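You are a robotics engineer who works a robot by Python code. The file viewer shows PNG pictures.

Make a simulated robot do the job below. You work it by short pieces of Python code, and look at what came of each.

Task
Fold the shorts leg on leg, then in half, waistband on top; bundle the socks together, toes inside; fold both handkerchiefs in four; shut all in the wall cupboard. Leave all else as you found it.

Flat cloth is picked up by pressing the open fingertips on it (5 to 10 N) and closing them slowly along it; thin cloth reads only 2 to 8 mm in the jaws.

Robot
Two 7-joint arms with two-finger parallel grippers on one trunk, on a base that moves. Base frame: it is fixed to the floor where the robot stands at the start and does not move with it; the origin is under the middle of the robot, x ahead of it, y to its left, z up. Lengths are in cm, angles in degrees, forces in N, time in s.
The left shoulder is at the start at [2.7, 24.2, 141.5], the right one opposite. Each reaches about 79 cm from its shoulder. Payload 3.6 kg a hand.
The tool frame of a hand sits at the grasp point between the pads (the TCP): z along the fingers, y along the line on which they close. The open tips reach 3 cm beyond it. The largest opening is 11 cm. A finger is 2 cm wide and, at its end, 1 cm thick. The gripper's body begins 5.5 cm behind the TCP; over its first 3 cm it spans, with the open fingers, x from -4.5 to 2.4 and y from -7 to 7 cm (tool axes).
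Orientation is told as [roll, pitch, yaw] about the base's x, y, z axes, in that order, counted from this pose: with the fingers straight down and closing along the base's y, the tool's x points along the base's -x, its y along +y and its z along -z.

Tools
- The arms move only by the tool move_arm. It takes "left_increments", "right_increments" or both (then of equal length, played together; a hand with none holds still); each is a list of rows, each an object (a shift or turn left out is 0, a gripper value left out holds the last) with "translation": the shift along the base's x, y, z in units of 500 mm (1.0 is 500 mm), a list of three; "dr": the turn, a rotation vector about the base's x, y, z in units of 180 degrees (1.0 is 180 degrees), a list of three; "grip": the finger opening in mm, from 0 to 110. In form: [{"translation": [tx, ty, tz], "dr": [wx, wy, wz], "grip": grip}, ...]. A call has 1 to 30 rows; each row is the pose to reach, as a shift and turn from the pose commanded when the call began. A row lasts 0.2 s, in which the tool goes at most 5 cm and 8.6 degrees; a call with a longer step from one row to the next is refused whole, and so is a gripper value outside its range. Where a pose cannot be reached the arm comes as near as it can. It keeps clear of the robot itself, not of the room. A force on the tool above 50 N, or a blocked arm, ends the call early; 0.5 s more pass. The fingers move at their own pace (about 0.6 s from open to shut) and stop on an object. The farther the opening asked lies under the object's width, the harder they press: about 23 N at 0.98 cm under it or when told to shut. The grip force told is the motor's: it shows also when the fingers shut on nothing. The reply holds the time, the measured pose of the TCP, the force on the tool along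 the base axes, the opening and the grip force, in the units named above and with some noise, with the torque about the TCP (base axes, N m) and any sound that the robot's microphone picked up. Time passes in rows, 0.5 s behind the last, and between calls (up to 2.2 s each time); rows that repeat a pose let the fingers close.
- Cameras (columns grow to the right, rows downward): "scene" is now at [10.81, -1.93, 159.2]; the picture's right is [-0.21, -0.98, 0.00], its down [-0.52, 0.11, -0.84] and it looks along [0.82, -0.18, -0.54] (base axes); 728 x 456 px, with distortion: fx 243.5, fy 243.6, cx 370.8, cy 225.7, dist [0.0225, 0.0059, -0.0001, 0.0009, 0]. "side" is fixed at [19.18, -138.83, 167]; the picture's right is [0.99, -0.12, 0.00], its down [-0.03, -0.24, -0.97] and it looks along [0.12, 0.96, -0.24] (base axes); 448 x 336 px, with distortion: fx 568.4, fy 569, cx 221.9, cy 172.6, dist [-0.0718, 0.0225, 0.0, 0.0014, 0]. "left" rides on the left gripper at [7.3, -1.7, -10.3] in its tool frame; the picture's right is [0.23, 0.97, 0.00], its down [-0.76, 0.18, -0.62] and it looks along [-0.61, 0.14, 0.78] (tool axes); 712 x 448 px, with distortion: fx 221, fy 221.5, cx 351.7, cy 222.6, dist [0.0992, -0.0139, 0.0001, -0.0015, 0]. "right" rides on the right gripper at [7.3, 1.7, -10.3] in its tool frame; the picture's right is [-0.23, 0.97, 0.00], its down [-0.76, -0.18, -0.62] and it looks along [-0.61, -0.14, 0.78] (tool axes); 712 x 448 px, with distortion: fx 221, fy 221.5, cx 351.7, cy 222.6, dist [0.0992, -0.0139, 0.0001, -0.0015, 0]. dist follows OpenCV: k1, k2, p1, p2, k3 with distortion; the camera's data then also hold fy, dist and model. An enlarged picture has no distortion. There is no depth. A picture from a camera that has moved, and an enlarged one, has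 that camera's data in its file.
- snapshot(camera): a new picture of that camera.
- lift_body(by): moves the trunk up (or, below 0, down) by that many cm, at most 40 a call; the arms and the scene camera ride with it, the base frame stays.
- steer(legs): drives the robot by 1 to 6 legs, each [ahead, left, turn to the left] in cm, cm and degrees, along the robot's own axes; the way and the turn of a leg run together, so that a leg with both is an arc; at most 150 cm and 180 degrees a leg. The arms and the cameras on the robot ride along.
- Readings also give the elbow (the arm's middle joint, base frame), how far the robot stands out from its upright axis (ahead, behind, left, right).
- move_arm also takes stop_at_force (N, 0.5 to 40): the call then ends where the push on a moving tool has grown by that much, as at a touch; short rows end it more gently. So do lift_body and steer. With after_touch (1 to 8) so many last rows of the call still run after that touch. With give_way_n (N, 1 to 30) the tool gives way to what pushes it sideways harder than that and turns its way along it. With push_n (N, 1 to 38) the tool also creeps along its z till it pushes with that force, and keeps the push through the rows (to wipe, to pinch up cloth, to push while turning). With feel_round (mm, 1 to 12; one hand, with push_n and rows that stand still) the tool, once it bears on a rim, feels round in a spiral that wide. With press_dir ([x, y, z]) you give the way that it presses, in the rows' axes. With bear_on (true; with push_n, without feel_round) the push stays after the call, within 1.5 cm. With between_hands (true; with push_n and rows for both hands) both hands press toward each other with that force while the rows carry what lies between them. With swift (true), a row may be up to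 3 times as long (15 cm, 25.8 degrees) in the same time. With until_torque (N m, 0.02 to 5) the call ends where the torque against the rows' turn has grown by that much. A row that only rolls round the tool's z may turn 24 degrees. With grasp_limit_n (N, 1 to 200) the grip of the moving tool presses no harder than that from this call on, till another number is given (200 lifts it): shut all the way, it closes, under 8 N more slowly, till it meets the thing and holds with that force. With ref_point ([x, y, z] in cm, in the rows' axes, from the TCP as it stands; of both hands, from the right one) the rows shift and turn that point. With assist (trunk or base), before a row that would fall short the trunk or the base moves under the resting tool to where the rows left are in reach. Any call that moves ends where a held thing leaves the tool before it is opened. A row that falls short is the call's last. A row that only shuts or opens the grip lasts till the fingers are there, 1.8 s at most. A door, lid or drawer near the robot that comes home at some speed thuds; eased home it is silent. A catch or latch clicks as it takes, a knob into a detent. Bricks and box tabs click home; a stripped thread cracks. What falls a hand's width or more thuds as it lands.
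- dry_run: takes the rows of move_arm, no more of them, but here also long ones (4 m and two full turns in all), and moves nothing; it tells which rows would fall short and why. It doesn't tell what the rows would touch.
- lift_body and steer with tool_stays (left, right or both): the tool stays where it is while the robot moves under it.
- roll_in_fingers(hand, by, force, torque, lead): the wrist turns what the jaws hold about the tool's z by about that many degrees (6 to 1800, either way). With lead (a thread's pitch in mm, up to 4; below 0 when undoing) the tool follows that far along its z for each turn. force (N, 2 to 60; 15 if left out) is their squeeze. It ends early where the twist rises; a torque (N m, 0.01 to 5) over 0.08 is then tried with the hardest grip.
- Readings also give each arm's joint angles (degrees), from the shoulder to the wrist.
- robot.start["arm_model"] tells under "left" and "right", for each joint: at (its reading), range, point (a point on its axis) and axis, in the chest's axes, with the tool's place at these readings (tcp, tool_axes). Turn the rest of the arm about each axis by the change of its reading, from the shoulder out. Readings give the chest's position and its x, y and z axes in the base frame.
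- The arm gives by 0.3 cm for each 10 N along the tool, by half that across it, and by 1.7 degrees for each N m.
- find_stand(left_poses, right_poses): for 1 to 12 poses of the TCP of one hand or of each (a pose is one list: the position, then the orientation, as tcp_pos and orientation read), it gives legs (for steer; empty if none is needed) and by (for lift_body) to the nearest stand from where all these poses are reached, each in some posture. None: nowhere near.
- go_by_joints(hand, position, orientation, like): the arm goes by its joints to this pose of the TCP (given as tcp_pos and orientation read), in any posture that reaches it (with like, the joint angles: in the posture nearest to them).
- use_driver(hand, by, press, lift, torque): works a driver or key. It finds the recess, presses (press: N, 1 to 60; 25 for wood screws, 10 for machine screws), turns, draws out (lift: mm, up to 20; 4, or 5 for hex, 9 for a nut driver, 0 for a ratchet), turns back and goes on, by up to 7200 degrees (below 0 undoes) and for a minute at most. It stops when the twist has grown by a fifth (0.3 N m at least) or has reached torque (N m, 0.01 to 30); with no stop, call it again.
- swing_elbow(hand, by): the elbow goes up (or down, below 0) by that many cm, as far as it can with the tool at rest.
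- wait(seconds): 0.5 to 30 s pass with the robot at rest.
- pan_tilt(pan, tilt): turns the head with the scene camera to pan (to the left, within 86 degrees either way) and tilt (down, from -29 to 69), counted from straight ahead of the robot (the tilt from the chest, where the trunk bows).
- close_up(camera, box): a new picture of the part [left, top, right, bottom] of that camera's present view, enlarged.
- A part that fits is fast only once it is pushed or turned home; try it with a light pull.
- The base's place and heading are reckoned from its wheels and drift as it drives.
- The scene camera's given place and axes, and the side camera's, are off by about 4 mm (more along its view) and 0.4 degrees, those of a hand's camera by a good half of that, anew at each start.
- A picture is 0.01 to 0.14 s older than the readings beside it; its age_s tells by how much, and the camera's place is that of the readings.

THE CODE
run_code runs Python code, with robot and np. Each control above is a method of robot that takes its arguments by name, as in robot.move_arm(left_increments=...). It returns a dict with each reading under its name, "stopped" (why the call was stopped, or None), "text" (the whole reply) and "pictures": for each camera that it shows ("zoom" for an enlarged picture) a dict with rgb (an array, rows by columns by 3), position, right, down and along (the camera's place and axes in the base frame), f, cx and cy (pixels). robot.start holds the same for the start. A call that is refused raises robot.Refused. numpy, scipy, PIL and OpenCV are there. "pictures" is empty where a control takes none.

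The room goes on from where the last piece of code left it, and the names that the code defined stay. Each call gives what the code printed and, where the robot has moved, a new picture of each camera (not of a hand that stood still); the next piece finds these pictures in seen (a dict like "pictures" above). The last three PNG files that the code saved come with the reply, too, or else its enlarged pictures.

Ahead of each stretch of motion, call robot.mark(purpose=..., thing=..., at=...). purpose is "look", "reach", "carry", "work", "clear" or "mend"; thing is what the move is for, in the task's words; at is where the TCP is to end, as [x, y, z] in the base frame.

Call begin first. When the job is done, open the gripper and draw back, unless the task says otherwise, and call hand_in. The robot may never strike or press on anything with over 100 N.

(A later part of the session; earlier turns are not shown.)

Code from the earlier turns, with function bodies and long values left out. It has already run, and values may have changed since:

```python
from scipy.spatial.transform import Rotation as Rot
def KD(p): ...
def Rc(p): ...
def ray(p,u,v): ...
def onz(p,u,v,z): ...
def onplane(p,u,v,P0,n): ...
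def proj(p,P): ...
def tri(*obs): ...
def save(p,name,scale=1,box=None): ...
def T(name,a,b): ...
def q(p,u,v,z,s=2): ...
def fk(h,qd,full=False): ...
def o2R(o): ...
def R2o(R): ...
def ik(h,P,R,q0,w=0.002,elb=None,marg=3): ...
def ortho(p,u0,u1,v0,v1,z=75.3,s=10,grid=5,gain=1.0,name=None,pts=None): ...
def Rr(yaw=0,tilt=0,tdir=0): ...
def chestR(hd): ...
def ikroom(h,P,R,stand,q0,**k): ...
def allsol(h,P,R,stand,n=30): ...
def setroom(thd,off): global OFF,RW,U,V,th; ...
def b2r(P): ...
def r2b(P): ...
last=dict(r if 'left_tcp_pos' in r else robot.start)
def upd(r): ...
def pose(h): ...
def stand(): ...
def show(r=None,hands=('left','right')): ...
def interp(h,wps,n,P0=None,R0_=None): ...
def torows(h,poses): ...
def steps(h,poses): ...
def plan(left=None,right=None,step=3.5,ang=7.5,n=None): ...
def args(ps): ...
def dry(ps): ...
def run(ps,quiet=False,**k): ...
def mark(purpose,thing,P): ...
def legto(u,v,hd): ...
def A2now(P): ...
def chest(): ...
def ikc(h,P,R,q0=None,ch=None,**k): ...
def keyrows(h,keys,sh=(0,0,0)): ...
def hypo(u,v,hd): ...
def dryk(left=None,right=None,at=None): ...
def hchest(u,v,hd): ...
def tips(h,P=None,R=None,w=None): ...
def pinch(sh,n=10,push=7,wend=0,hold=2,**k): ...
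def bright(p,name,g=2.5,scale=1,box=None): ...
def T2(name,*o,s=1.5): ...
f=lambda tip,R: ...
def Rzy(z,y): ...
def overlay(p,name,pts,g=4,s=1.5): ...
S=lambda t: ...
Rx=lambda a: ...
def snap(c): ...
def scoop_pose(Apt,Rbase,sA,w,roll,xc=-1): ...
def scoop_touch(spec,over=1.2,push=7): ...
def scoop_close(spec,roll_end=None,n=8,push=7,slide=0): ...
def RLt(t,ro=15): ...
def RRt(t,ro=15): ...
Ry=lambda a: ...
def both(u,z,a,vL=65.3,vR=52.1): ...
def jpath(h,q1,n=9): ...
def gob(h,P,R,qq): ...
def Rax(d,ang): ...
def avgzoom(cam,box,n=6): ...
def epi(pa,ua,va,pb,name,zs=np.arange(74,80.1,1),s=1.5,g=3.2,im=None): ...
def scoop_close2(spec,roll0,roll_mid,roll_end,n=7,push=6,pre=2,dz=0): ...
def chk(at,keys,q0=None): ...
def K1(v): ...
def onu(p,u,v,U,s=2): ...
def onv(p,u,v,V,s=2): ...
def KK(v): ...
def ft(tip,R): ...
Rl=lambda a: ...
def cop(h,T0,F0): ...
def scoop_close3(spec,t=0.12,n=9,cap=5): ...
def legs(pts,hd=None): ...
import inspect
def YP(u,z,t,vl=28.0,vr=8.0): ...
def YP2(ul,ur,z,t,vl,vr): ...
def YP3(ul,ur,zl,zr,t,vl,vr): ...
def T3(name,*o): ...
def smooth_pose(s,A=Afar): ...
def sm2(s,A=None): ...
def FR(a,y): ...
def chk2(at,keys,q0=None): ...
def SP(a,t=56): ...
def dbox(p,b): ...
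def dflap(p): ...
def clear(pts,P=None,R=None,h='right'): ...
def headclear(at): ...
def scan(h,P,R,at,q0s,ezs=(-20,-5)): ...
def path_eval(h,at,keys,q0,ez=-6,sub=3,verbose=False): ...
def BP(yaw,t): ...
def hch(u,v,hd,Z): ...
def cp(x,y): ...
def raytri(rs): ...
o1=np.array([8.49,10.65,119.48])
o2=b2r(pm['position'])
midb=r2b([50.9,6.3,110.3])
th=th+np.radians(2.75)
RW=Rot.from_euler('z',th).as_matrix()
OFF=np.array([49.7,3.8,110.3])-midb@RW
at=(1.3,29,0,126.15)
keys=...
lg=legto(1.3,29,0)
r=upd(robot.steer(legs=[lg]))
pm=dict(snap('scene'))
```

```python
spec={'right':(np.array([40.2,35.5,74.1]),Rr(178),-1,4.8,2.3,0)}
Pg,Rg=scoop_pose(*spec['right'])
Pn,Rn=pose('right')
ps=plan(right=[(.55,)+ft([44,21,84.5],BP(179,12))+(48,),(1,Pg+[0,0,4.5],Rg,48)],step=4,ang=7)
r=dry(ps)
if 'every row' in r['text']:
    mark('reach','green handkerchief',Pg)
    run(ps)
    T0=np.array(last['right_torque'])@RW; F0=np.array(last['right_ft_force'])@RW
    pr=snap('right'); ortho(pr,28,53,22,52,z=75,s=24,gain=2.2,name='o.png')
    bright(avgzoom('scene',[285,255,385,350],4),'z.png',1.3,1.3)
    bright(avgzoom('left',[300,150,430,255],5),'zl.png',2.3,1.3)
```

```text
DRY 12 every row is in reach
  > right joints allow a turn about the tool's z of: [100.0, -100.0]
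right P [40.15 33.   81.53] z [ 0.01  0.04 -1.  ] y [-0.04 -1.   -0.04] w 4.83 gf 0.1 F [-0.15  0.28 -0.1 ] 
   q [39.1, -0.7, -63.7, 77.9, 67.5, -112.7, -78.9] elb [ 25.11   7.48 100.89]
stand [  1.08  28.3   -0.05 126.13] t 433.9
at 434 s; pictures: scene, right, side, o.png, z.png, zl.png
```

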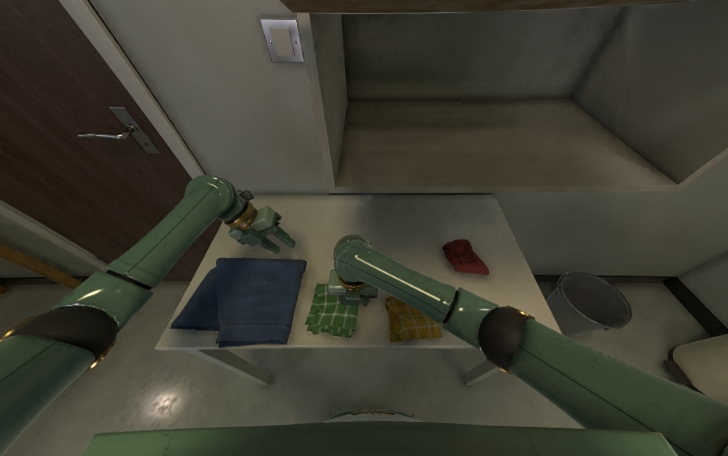

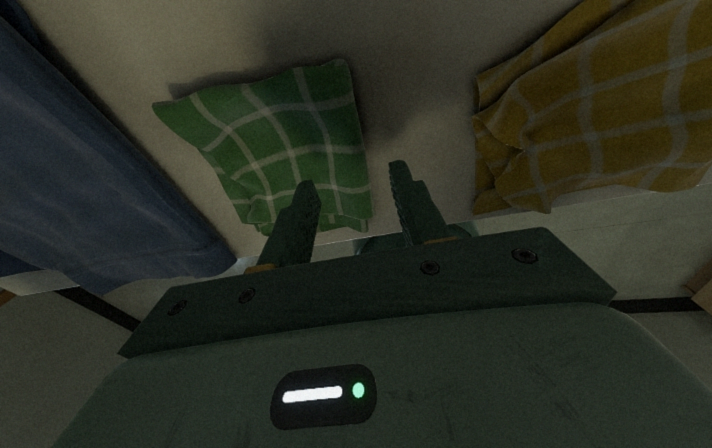

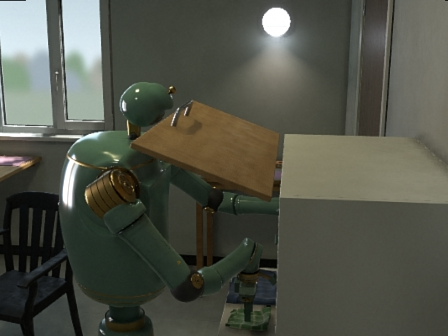

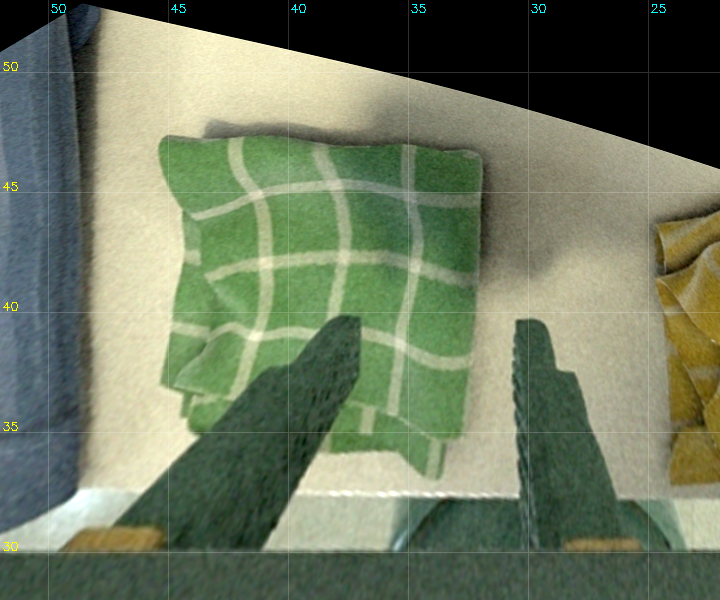

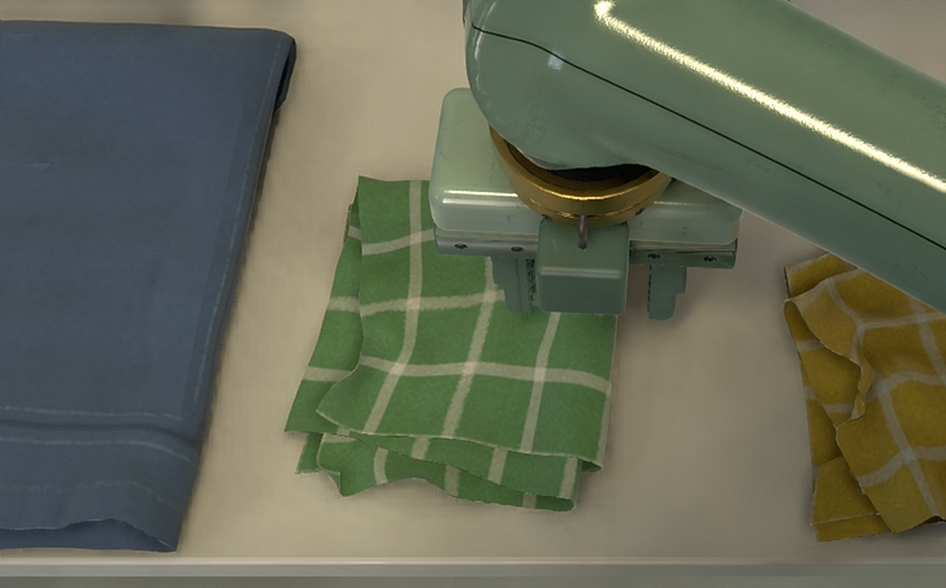

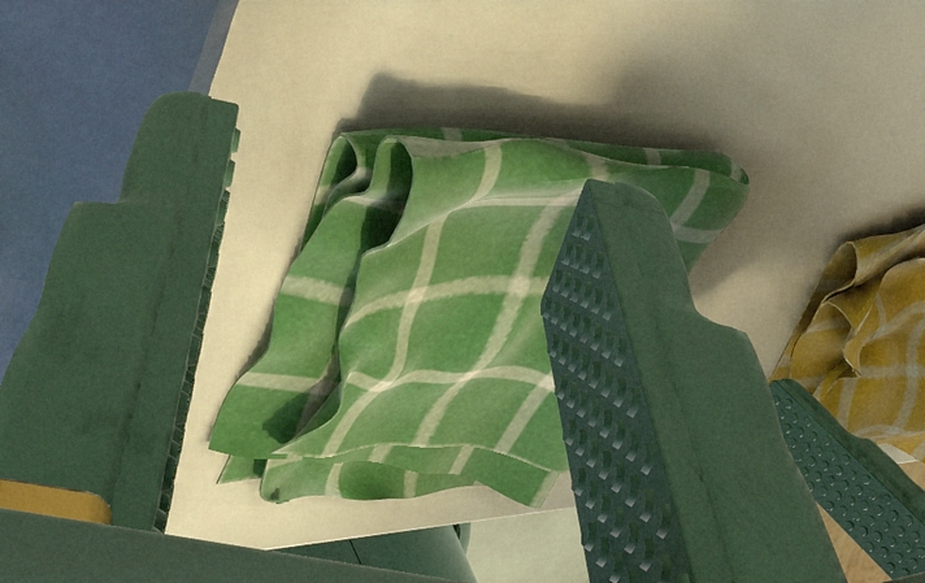

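```python
spec={'right':(np.array([40.4,35.7,74.1]),Rr(177.5),-1,4.8,2.3,0)}
scoop_touch(spec,over=2.0,push=8)
cop('right',T0,F0)
bright(avgzoom('right',[240,70,470,250],3),'zr.png',2.6,1.3)
```

```text
> right joints allow a turn about the tool's z of: [100.0, -90.0]
right P [40.28 33.22 76.84] z [ 0.    0.04 -1.  ] y [-0.05 -1.   -0.04] w 4.79 gf 0.0 F [ 0.31 -0.04  9.2 ] 
   q [38.3, -2.9, -65.8, 67.3, 60.9, -100.6, -86.7] elb [ 24.58   8.71 100.68]
stand [  1.08  28.3   -0.05 126.14] t 437.1
F [ 0.47 -0.32  9.3 ] T [-0.27 -0.    0.02] cop u,v -0.13 -2.85
at 437 s; pictures: scene, right, side, zr.png
```

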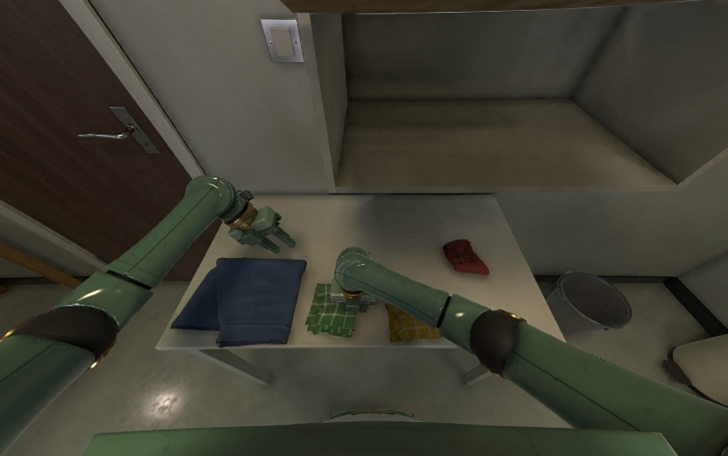

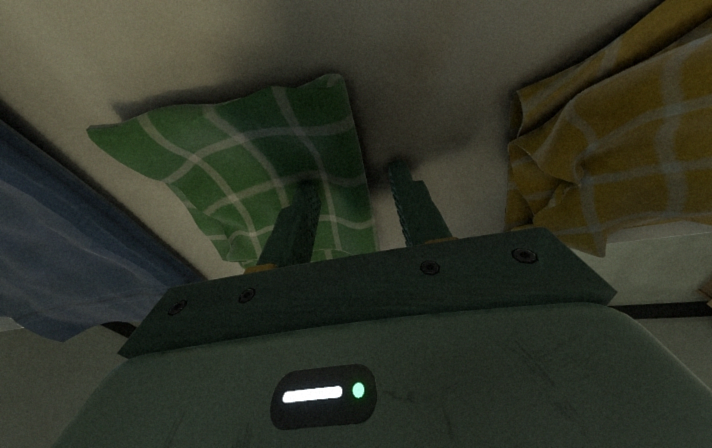

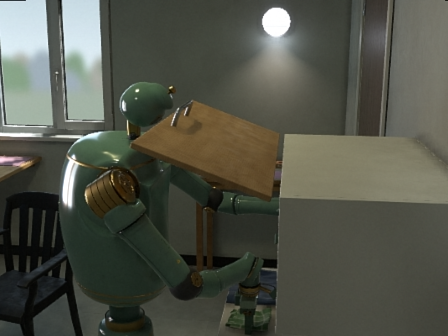

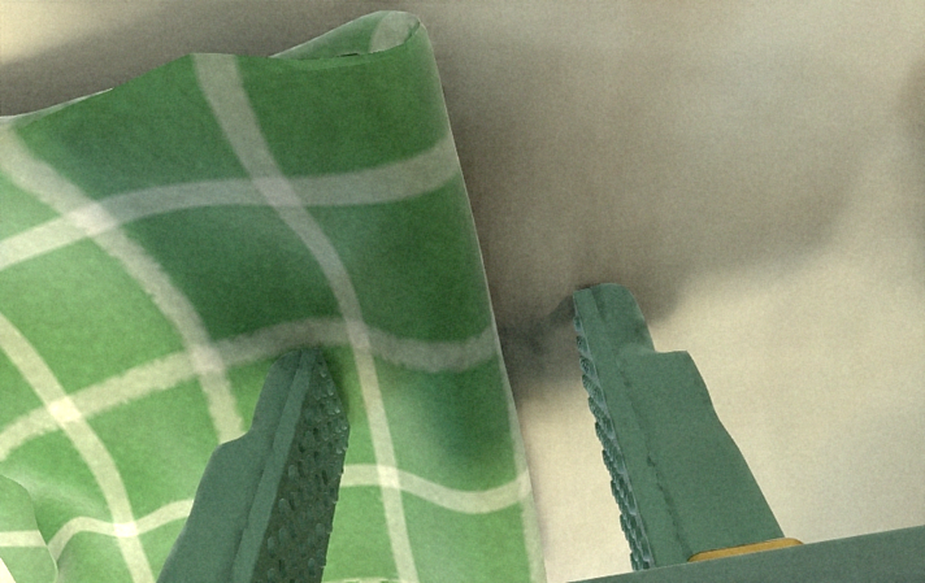

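```python
Pn,Rn=pose('right'); A1=Pn+Rn@np.array([0,-4.79/2,3.]); A1[2]-=.08
rows=[scoop_pose(A1,Rr(177.5),-1,w_,ro,0)+(w_*10,) for w_,ro in ((4.45,1.7),(4.1,1.35),(3.8,1.3),(3.8,1.3))]
mark('reach','green handkerchief',rows[-1][0]+[0,1.8,0])
run({'right':rows},push_n=8,press_dir=[0,0,-1])
cop('right',T0,F0)
```

```text
> right joints allow a turn about the tool's z of: [90.0, -90.0]
right P [40.32 33.58 76.79] z [ 0.    0.03 -1.  ] y [-0.04 -1.   -0.03] w 3.78 gf 0.1 F [-0.27 -1.78  6.6 ] 
   q [38.7, -3.8, -66.0, 66.0, 60.8, -100.6, -86.9] elb [ 24.68   9.15 100.81]
stand [  1.08  28.3   -0.05 126.13] t 438.2
F [-0.11 -2.06  6.7 ] T [0.11 0.02 0.  ] cop u,v -0.26 2.53
at 438 s; pictures: scene, right, side
```

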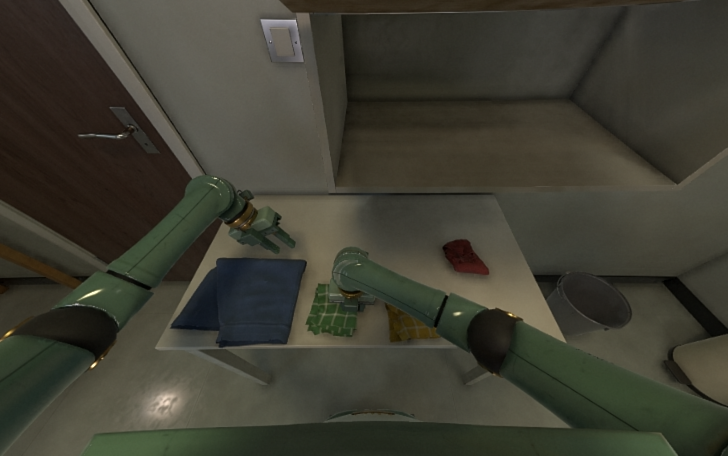

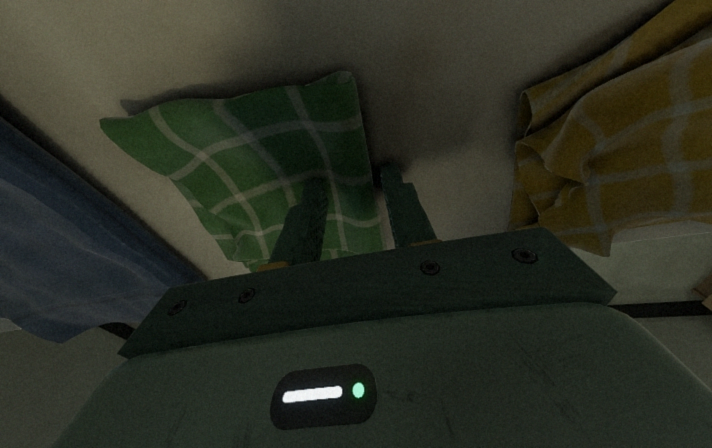

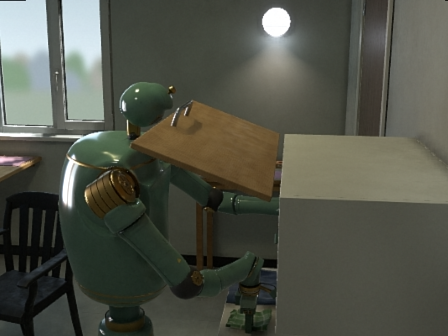

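```python
spec={'right':(A1,Rr(177.5),-1,3.78,1.3,0)}
ps=scoop_close3(spec,t=0.155,n=8,cap=5); ps['right']+=[ps['right'][-1]]
run(ps,push_n=8,press_dir=[0,0,-1])
GK=[ft([40.3,37.5,79.5],BP(177,0)),ft([40.2,38,86],BP(170,3)),ft([40.3,36,92],BP(155,10))]
mark('carry','green handkerchief',ft([76,27,113.8],BP(90,56))[0])
ps=plan(right=[(.35,)+GK[0]+(0,),(.7,)+GK[1]+(0,),(1,)+GK[2]+(0,)],step=2.2,ang=5)
r=dry(ps)
if 'every row' in r['text']:
    run(ps)
    bright(avgzoom('right',[200,60,510,270],3),'zr.png',2.6,1.3)
    bright(avgzoom('left',[300,160,560,330],4),'zl.png',2.3,1.3)
    bright(avgzoom('side',[200,240,300,336],4),'z.png',1.5,2)
```

```text
> right joints allow a turn about the tool's z of: [90.0, -90.0]
right P [40.39 35.23 76.79] z [ 0.    0.08 -1.  ] y [-0.04 -1.   -0.08] w 1.01 gf 21.8 F [-0.51 -2.13  7.3 ] 
   q [38.7, -5.0, -65.7, 64.5, 60.1, -96.6, -88.9] elb [ 24.67   9.83 101.01]
stand [  1.08  28.3   -0.05 126.13] t 440.6
DRY 12 every row is in reach
  > right joints allow a turn about the tool's z of: [130.0, -140.0]
right P [39.78 36.01 94.69] z [ 0.18  0.   -0.98] y [-0.41 -0.91 -0.07] w 1.01 gf 21.0 F [-0.37  0.34 -0.7 ] 
   q [46.9, -5.3, -64.2, 94.1, 85.3, -144.4, -25.9] elb [ 28.11   9.98 103.88]
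stand [  1.08  28.3   -0.05 126.14] t 443.5
at 445 s; pictures: scene, right, side, zr.png, zl.png, z.png
```

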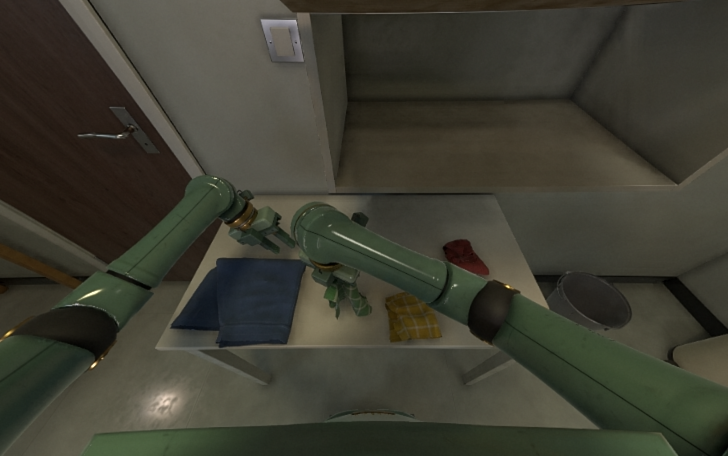

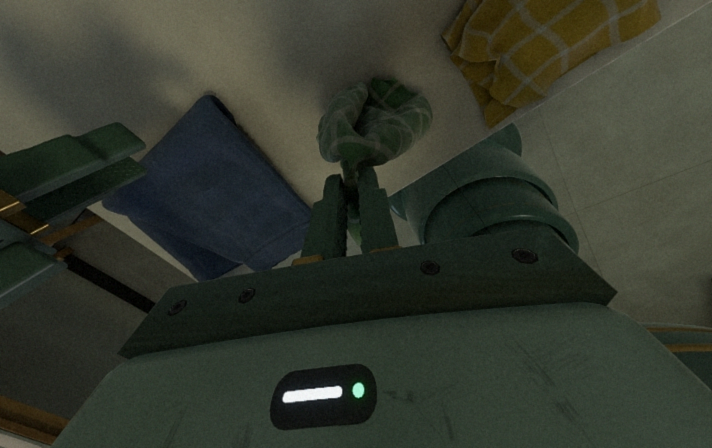

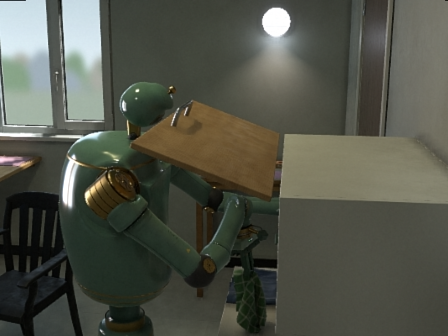

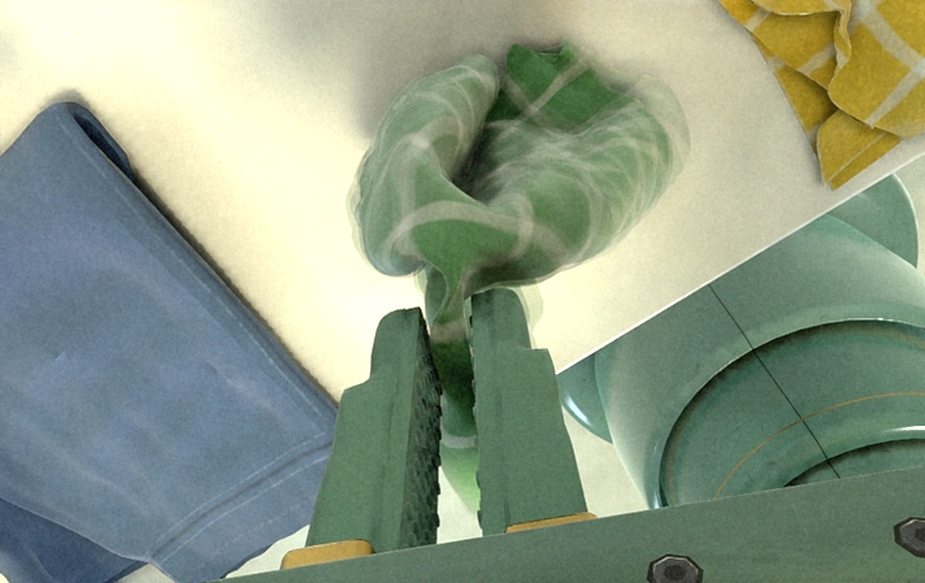

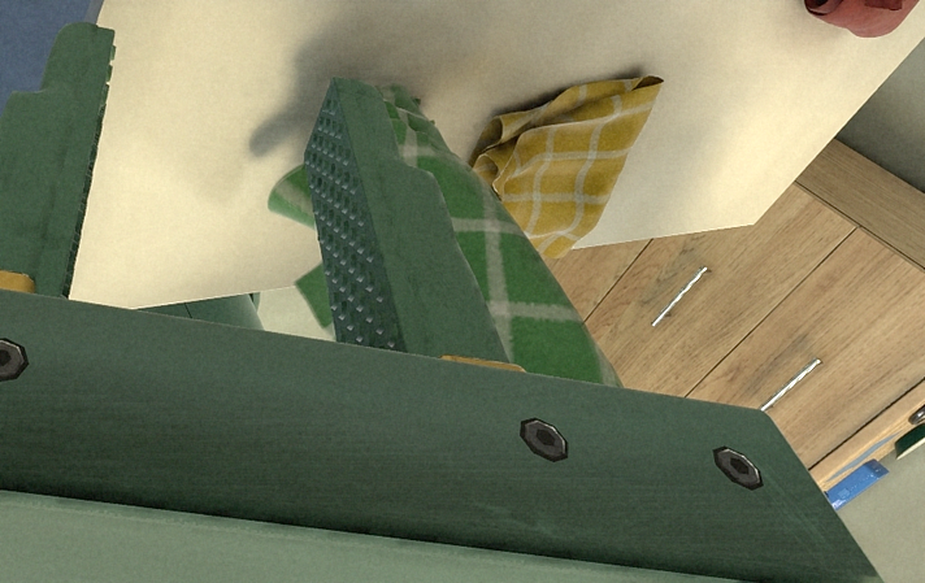

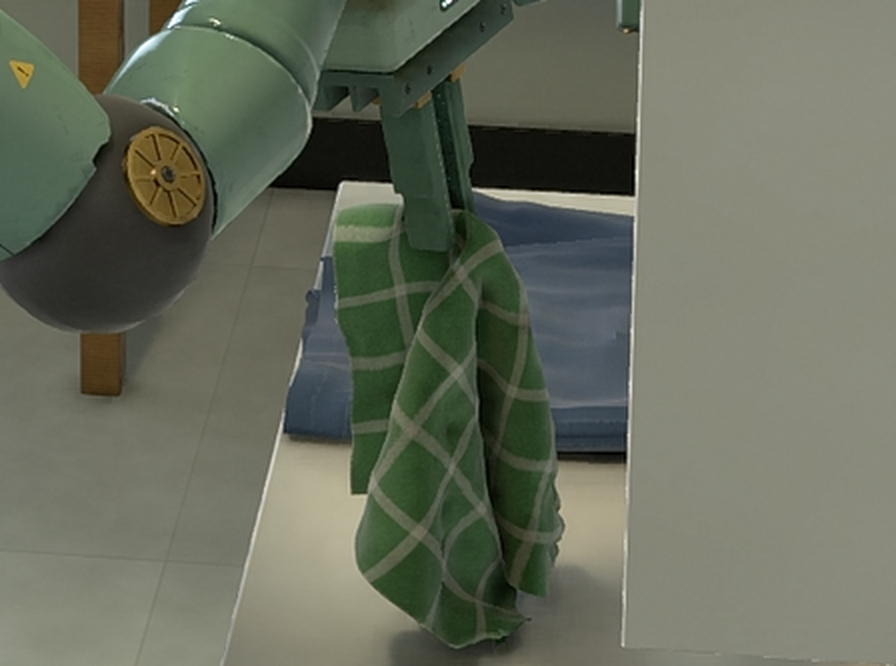

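```python
zr=avgzoom('right',[270,50,460,260],3); bright(zr,'zr.png',2.6,1.5)
zs=avgzoom('scene',[305,265,395,335],4); bright(zs,'zs.png',1.7,1.4)
zd=avgzoom('side',[215,255,290,336],4); bright(zd,'z.png',1.8,2.2)
```

```text
at 445 s; pictures: zr.png, zs.png, z.png
```

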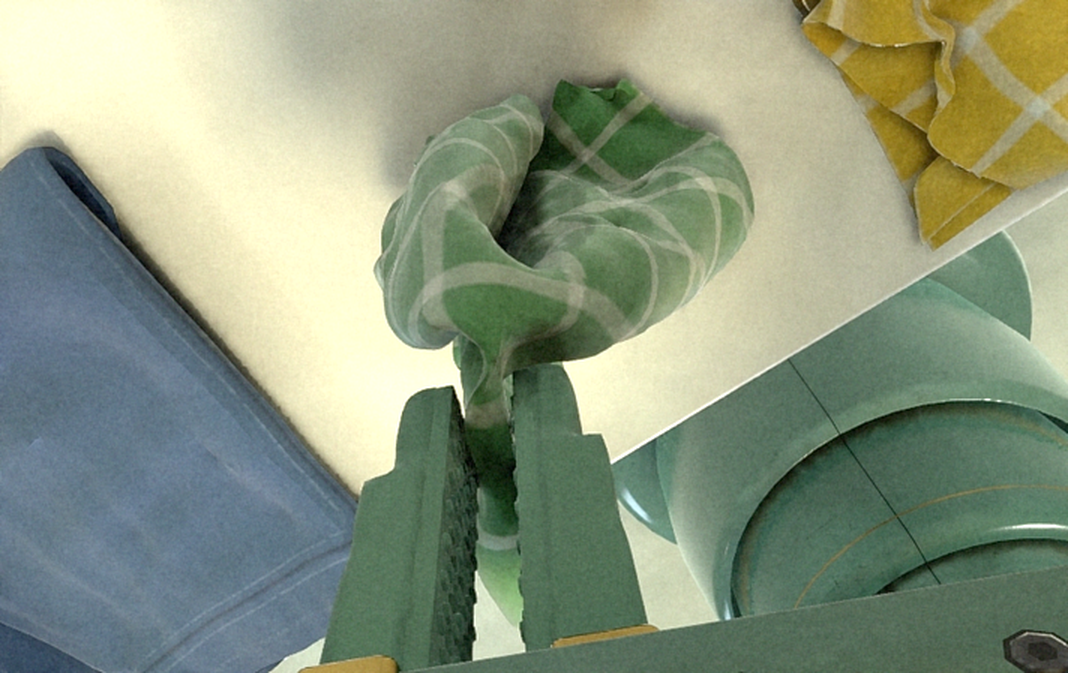

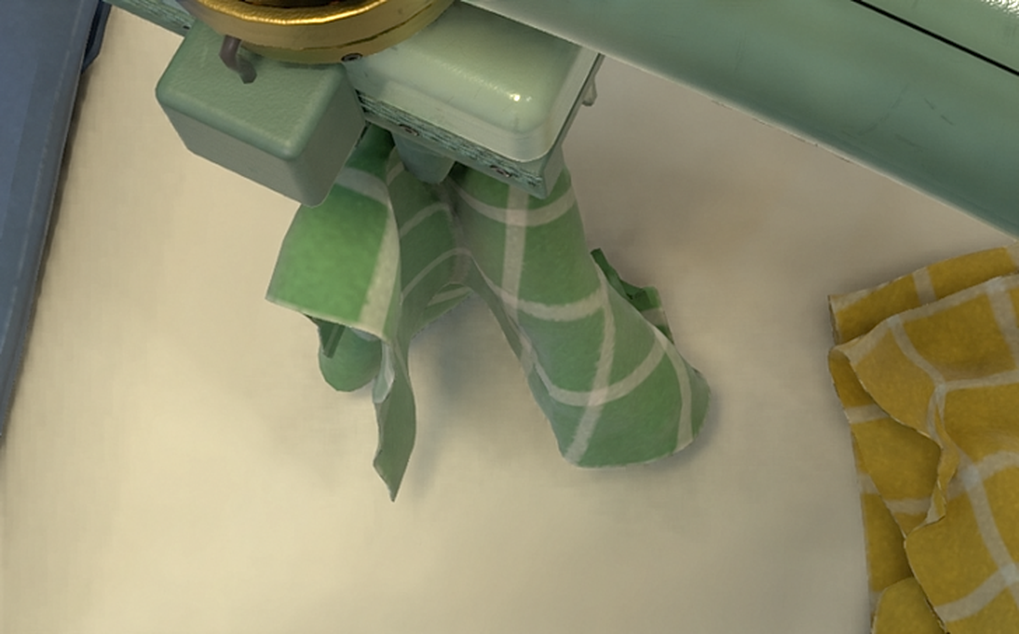

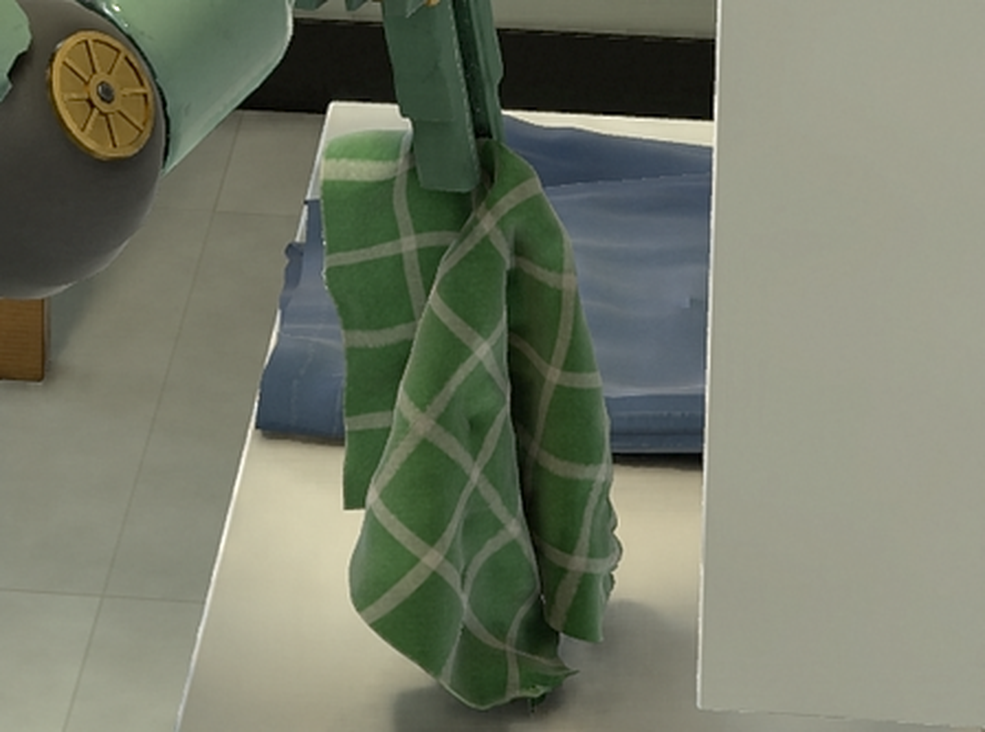

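```python
mark('mend','green handkerchief',[24,28,101])
r=upd(robot.steer(legs=[legto(-14,32,0)])); show(r)
def RL(lean,yaw=90): return Rx(lean)@Rr(yaw)
kp=ft([25,31,99],RL(40))
ps=plan(right=[(1,)+kp+(0,)],step=2.2,ang=5.5)
r=dry(ps)
```

```text
left P [36.97 57.35 89.8 ] z [ 0.02 -0.43 -0.9 ] y [ 0.06 -0.9   0.43] w 4.2 gf 0.0 F [0.34 0.37 0.1 ] 
   q [40.8, 35.2, -33.4, 79.5, 101.5, -103.9, -123.6] elb [  8.64  73.27 106.02]
right P [24.44 39.79 94.72] z [ 0.18  0.   -0.98] y [-0.41 -0.91 -0.07] w 1.01 gf 20.4 F [-0.18 -0.14 -0.2 ] 
   q [46.9, -5.4, -64.2, 94.0, 85.3, -144.3, -26.1] elb [ 12.8   13.78 103.91]
stand [-13.42  32.31   0.05 126.14] t 446.7
DRY 17 every row is in reach
at 447 s; pictures: scene, right, left, side
```

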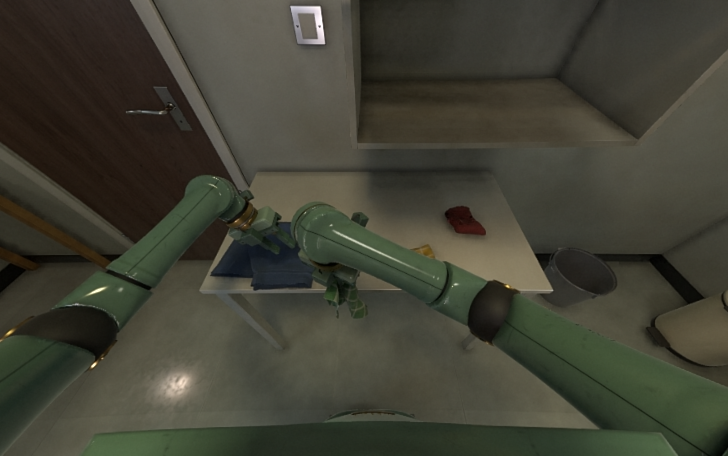

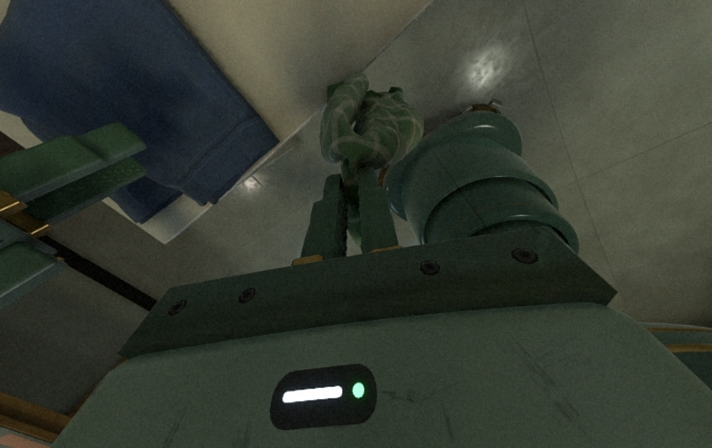

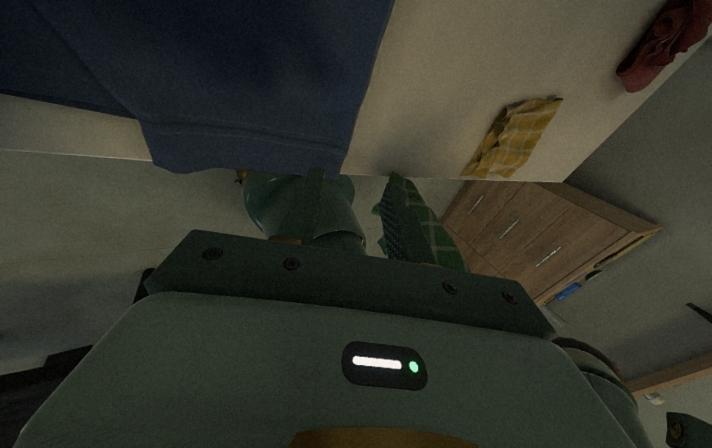

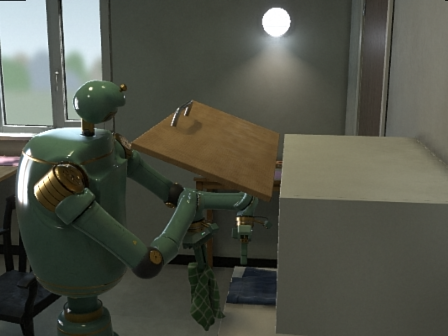

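```python
kl=ft([25,51,95],RL(-50,270))
ps=plan(right=[(1,)+kp+(0,)],left=[(1,)+kl+(60,)],step=2.2,ang=5.5)
r=dry(ps)
if 'every row' in r['text']:
    mark('mend','green handkerchief',kl[0])
    run(ps)
    for _ in range(4): snap('side')
    zl=avgzoom('left',[230,60,500,260],3); bright(zl,'zl.png',2.4,1.4)
    zs=avgzoom('scene',[290,215,440,330],3); bright(zs,'zs.png',1.6,1.4)
    zd=avgzoom('side',[150,215,270,330],3); bright(zd,'z.png',1.8,2.2)
```

```text
DRY 20 every row is in reach
  > left joints allow a turn about the tool's z of: [170.0, -230.0]
  > right joints allow a turn about the tool's z of: [170.0, -190.0]
left P [25.   53.29 96.87] z [-0.   -0.77 -0.64] y [ 1. -0. -0.] w 5.98 gf 0.0 F [ 0.28  0.15 -0.2 ] 
   q [24.7, 57.1, -32.5, 109.7, 124.1, -78.4, -42.6] elb [ -0.27  81.94 109.58]
right P [ 25.07  29.07 101.3 ] z [-0.    0.64 -0.77] y [-1.  0.  0.] w 0.24 gf 3.7 F [-0.35  0.24  0.  ] 
   q [33.2, 18.9, -32.8, 117.3, 101.5, -115.2, 6.5] elb [  7.6   -0.47 100.6 ]
stand [-13.42  32.31   0.05 126.09] t 453.2
at 455 s; pictures: scene, right, left, side, zl.png, zs.png, z.png
```

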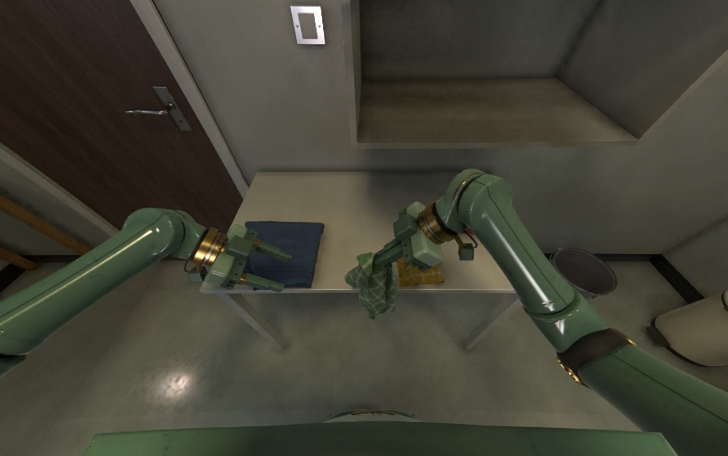

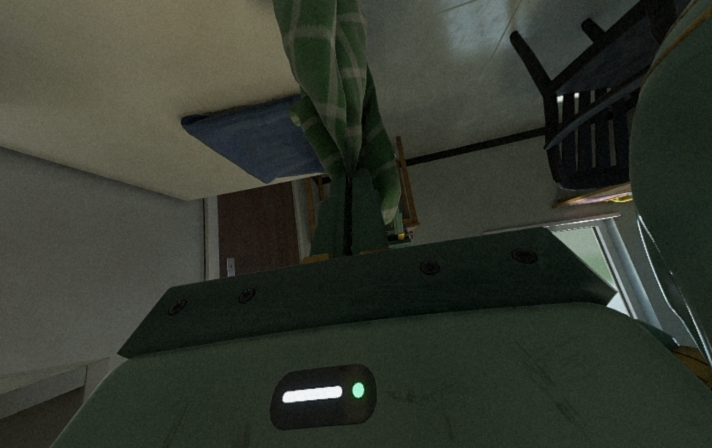

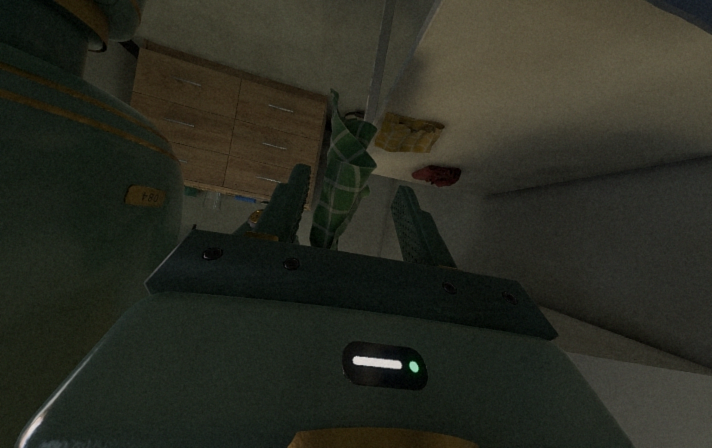

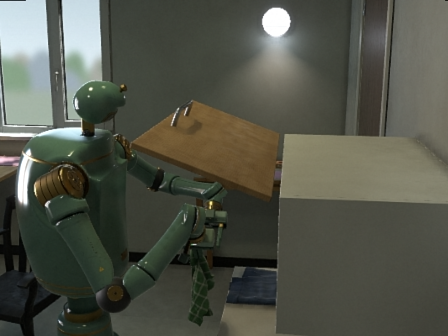

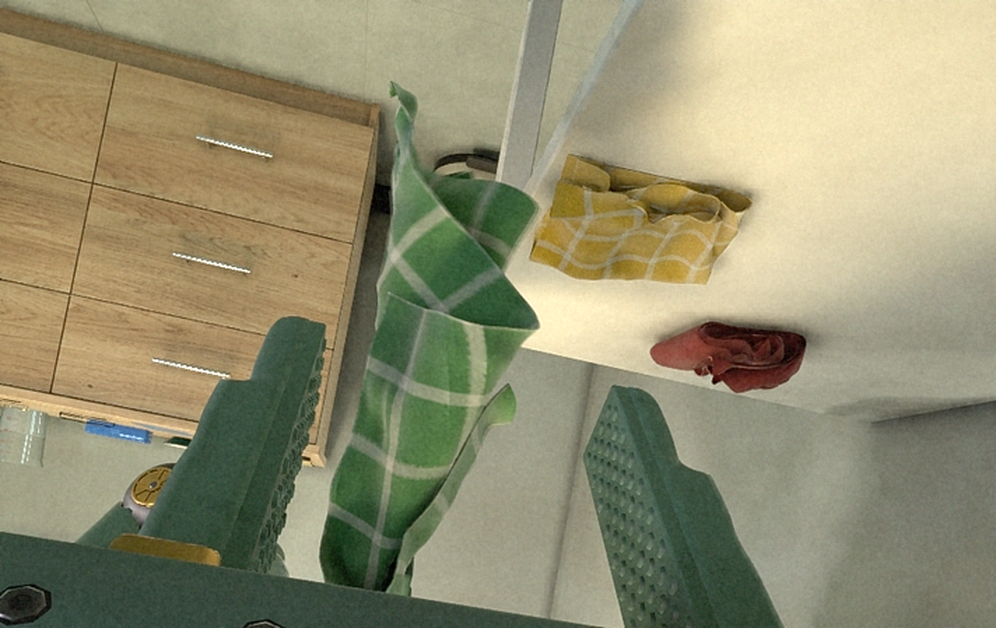

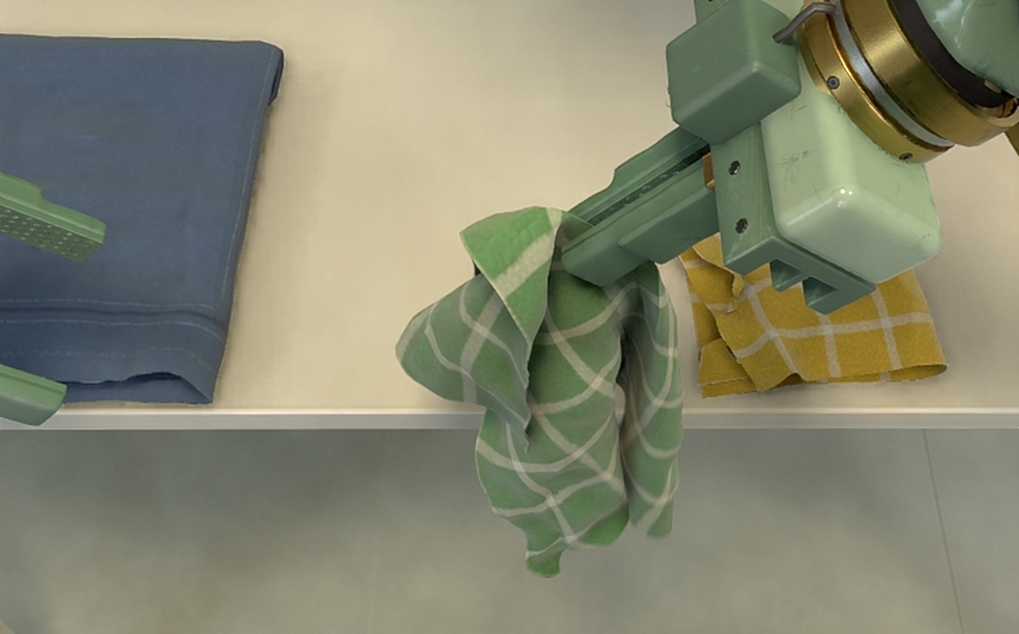

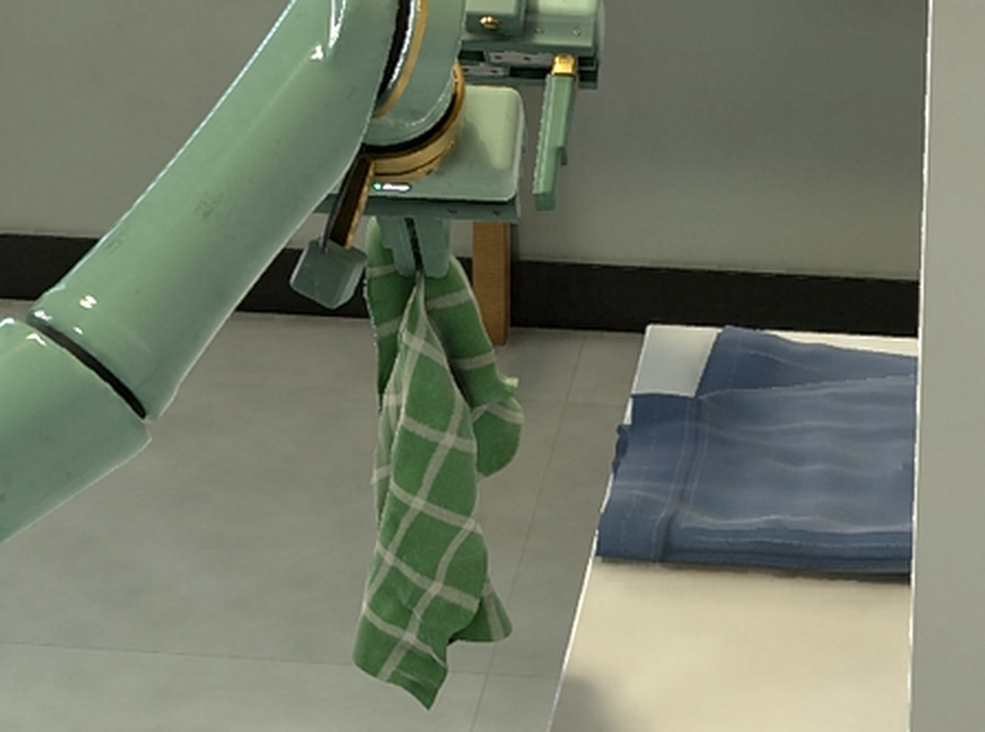

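```python
A_=T3('corner A (near panel)',(zl,386,293,1.4),(zs,527,448,1.4))
T3('A side bulge',(zl,538,326,1.4),(zs,398,352,1.4))
T3('A hem stripe1',(zl,369,360,1.4),(zs,527,422,1.4))
T3('A hem stripe3',(zl,333,503,1.4),(zs,528,372,1.4))
B_=T3('corner B',(zl,510,385,1.4),(zd,517,382,2.2))
T3('low corner 1',(zl,393,82,1.4),(zs,547,574,1.4))
T3('low corner 1b',(zl,393,82,1.4),(zd,430,708,2.2))
T3('low corner 1c',(zl,393,82,1.4),(zd,375,485,2.2))
zr=avgzoom('right',[250,0,450,260],3); bright(zr,'zr.png',2.6,1.5)
zs2=avgzoom('scene',[335,240,415,325],4); bright(zs2,'zs.png',1.7,1.5)
zl2=avgzoom('left',[290,80,400,255],4); bright(zl2,'zl.png',2.6,1.6)
print(last['right_width'],last['right_grip_force'])
```

```text
corner A (near panel) [22.88 32.98 87.61] [0.11, 0.11]
A side bulge [27.93 38.64 88.83] [1.24, 1.24]
A hem stripe1 [22.62 32.95 90.76] [0.16, 0.16]
A hem stripe3 [21.88 32.85 97.29] [0.52, 0.52]
corner B [29.21 34.83 91.06] [0.16, 0.16]
low corner 1 [21.32 32.09 77.38] [0.2, 0.2]
low corner 1b [23.35 29.8  75.76] [2.0, 2.0]
low corner 1c [21.66 40.28 82.49] [0.3, 0.3]
0.24 3.7
at 455 s; pictures: zr.png, zs.png, zl.png
```

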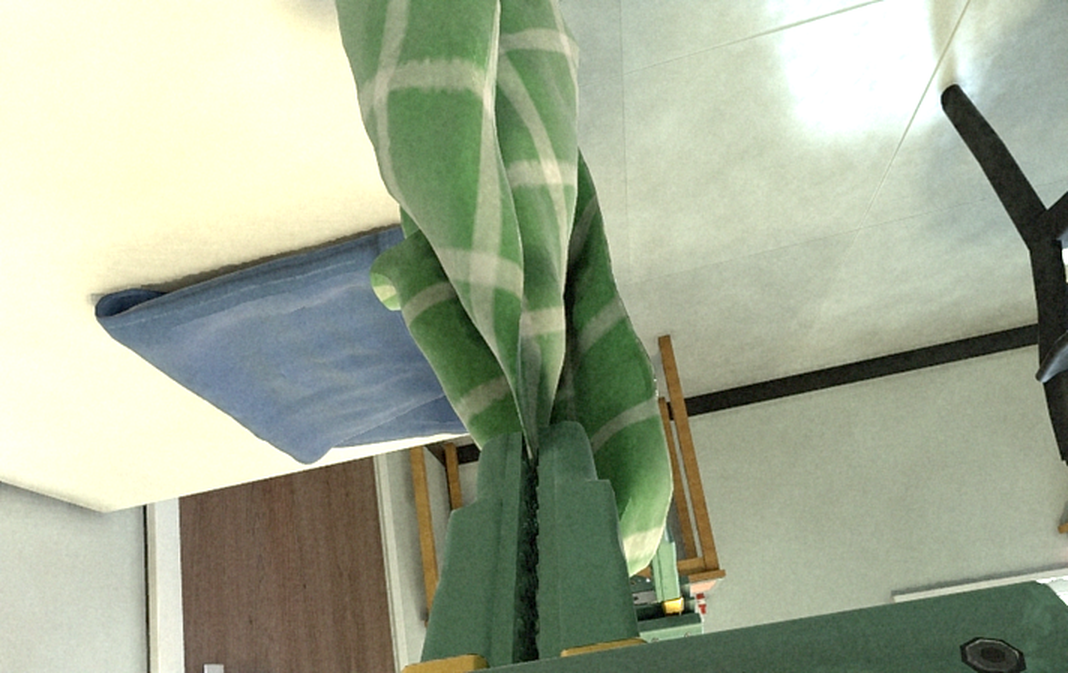

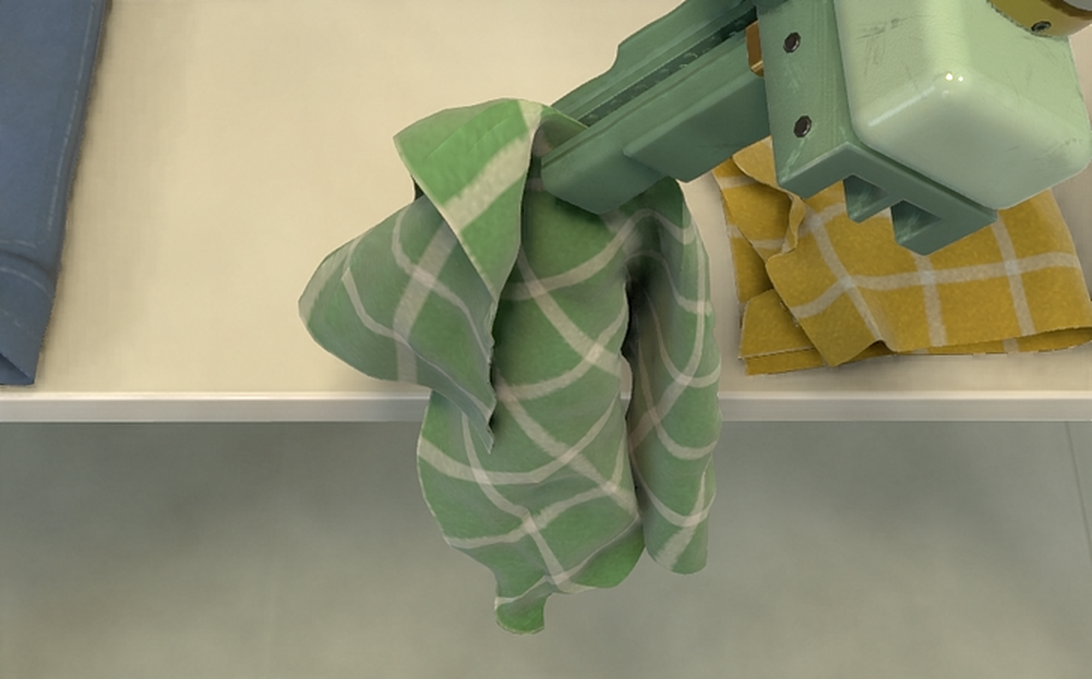

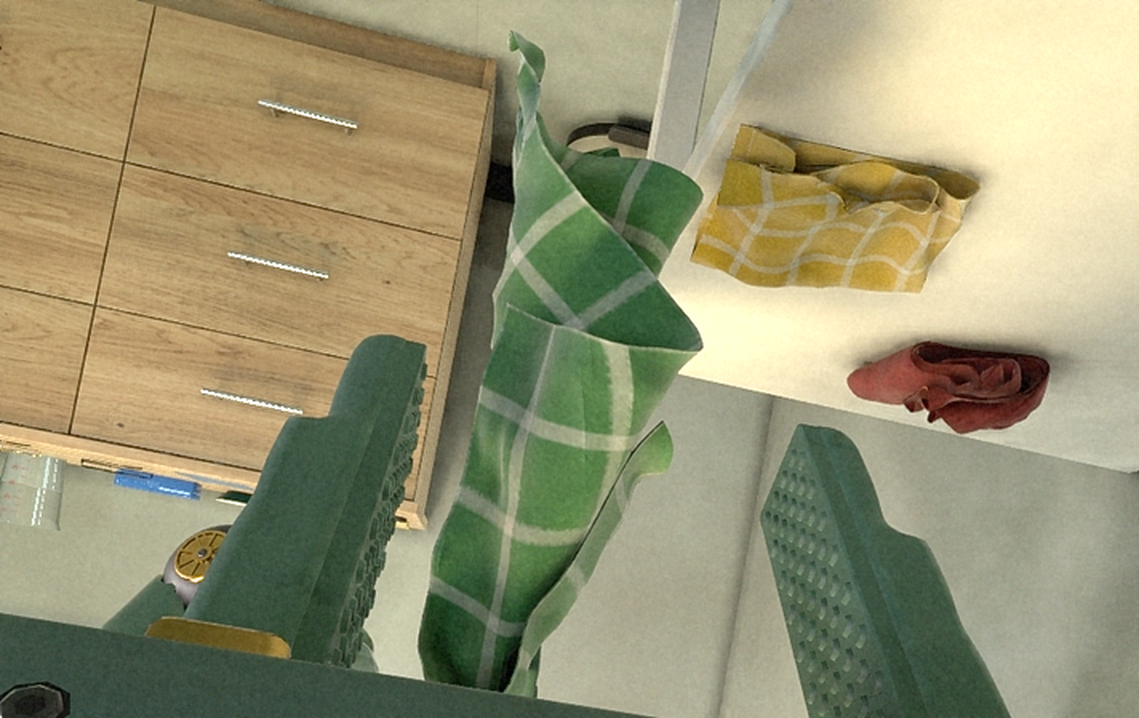

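```python
kp=ft([24,31,96],RL(-4))
kl=ft([23,48,87],RL(-72,270))
ps=plan(right=[(1,)+kp+(0,)],left=[(1,)+kl+(60,)],step=2.2,ang=6.5)
r=dry(ps)
if 'every row' in r['text']:
    run(ps)
    for _ in range(4): snap('side')
    zl=avgzoom('left',[230,30,500,260],3); bright(zl,'zl.png',2.4,1.4)
    zs=avgzoom('scene',[300,225,430,330],3); bright(zs,'zs.png',1.6,1.4)
    zd=avgzoom('side',[150,230,260,336],3); bright(zd,'z.png',1.8,2.2)
```

```text
DRY 8 every row is in reach
  > left joints allow a turn about the tool's z of: [150.0, -270.0]
  > right joints allow a turn about the tool's z of: [140.0, -230.0]
left P [23.06 50.82 87.94] z [ 0.   -0.95 -0.31] y [1. 0. 0.] w 5.98 gf 0.2 F [ 0.68 -0.38  0.7 ] 
   q [11.1, 42.0, -27.2, 89.3, 139.1, -79.7, -73.9] elb [ -3.66  76.39 102.31]
right P [24.06 31.16 99.  ] z [ 0.   -0.07 -1.  ] y [-1. -0. -0.] w 0.24 gf 3.5 F [ 0.26  0.25 -0.3 ] 
   q [66.7, 11.6, -74.4, 104.2, 117.8, -139.9, 48.9] elb [ 19.03   4.7  111.89]
stand [-13.42  32.31   0.05 126.14] t 456.9
at 458 s; pictures: scene, right, left, side, zl.png, zs.png, z.png
```

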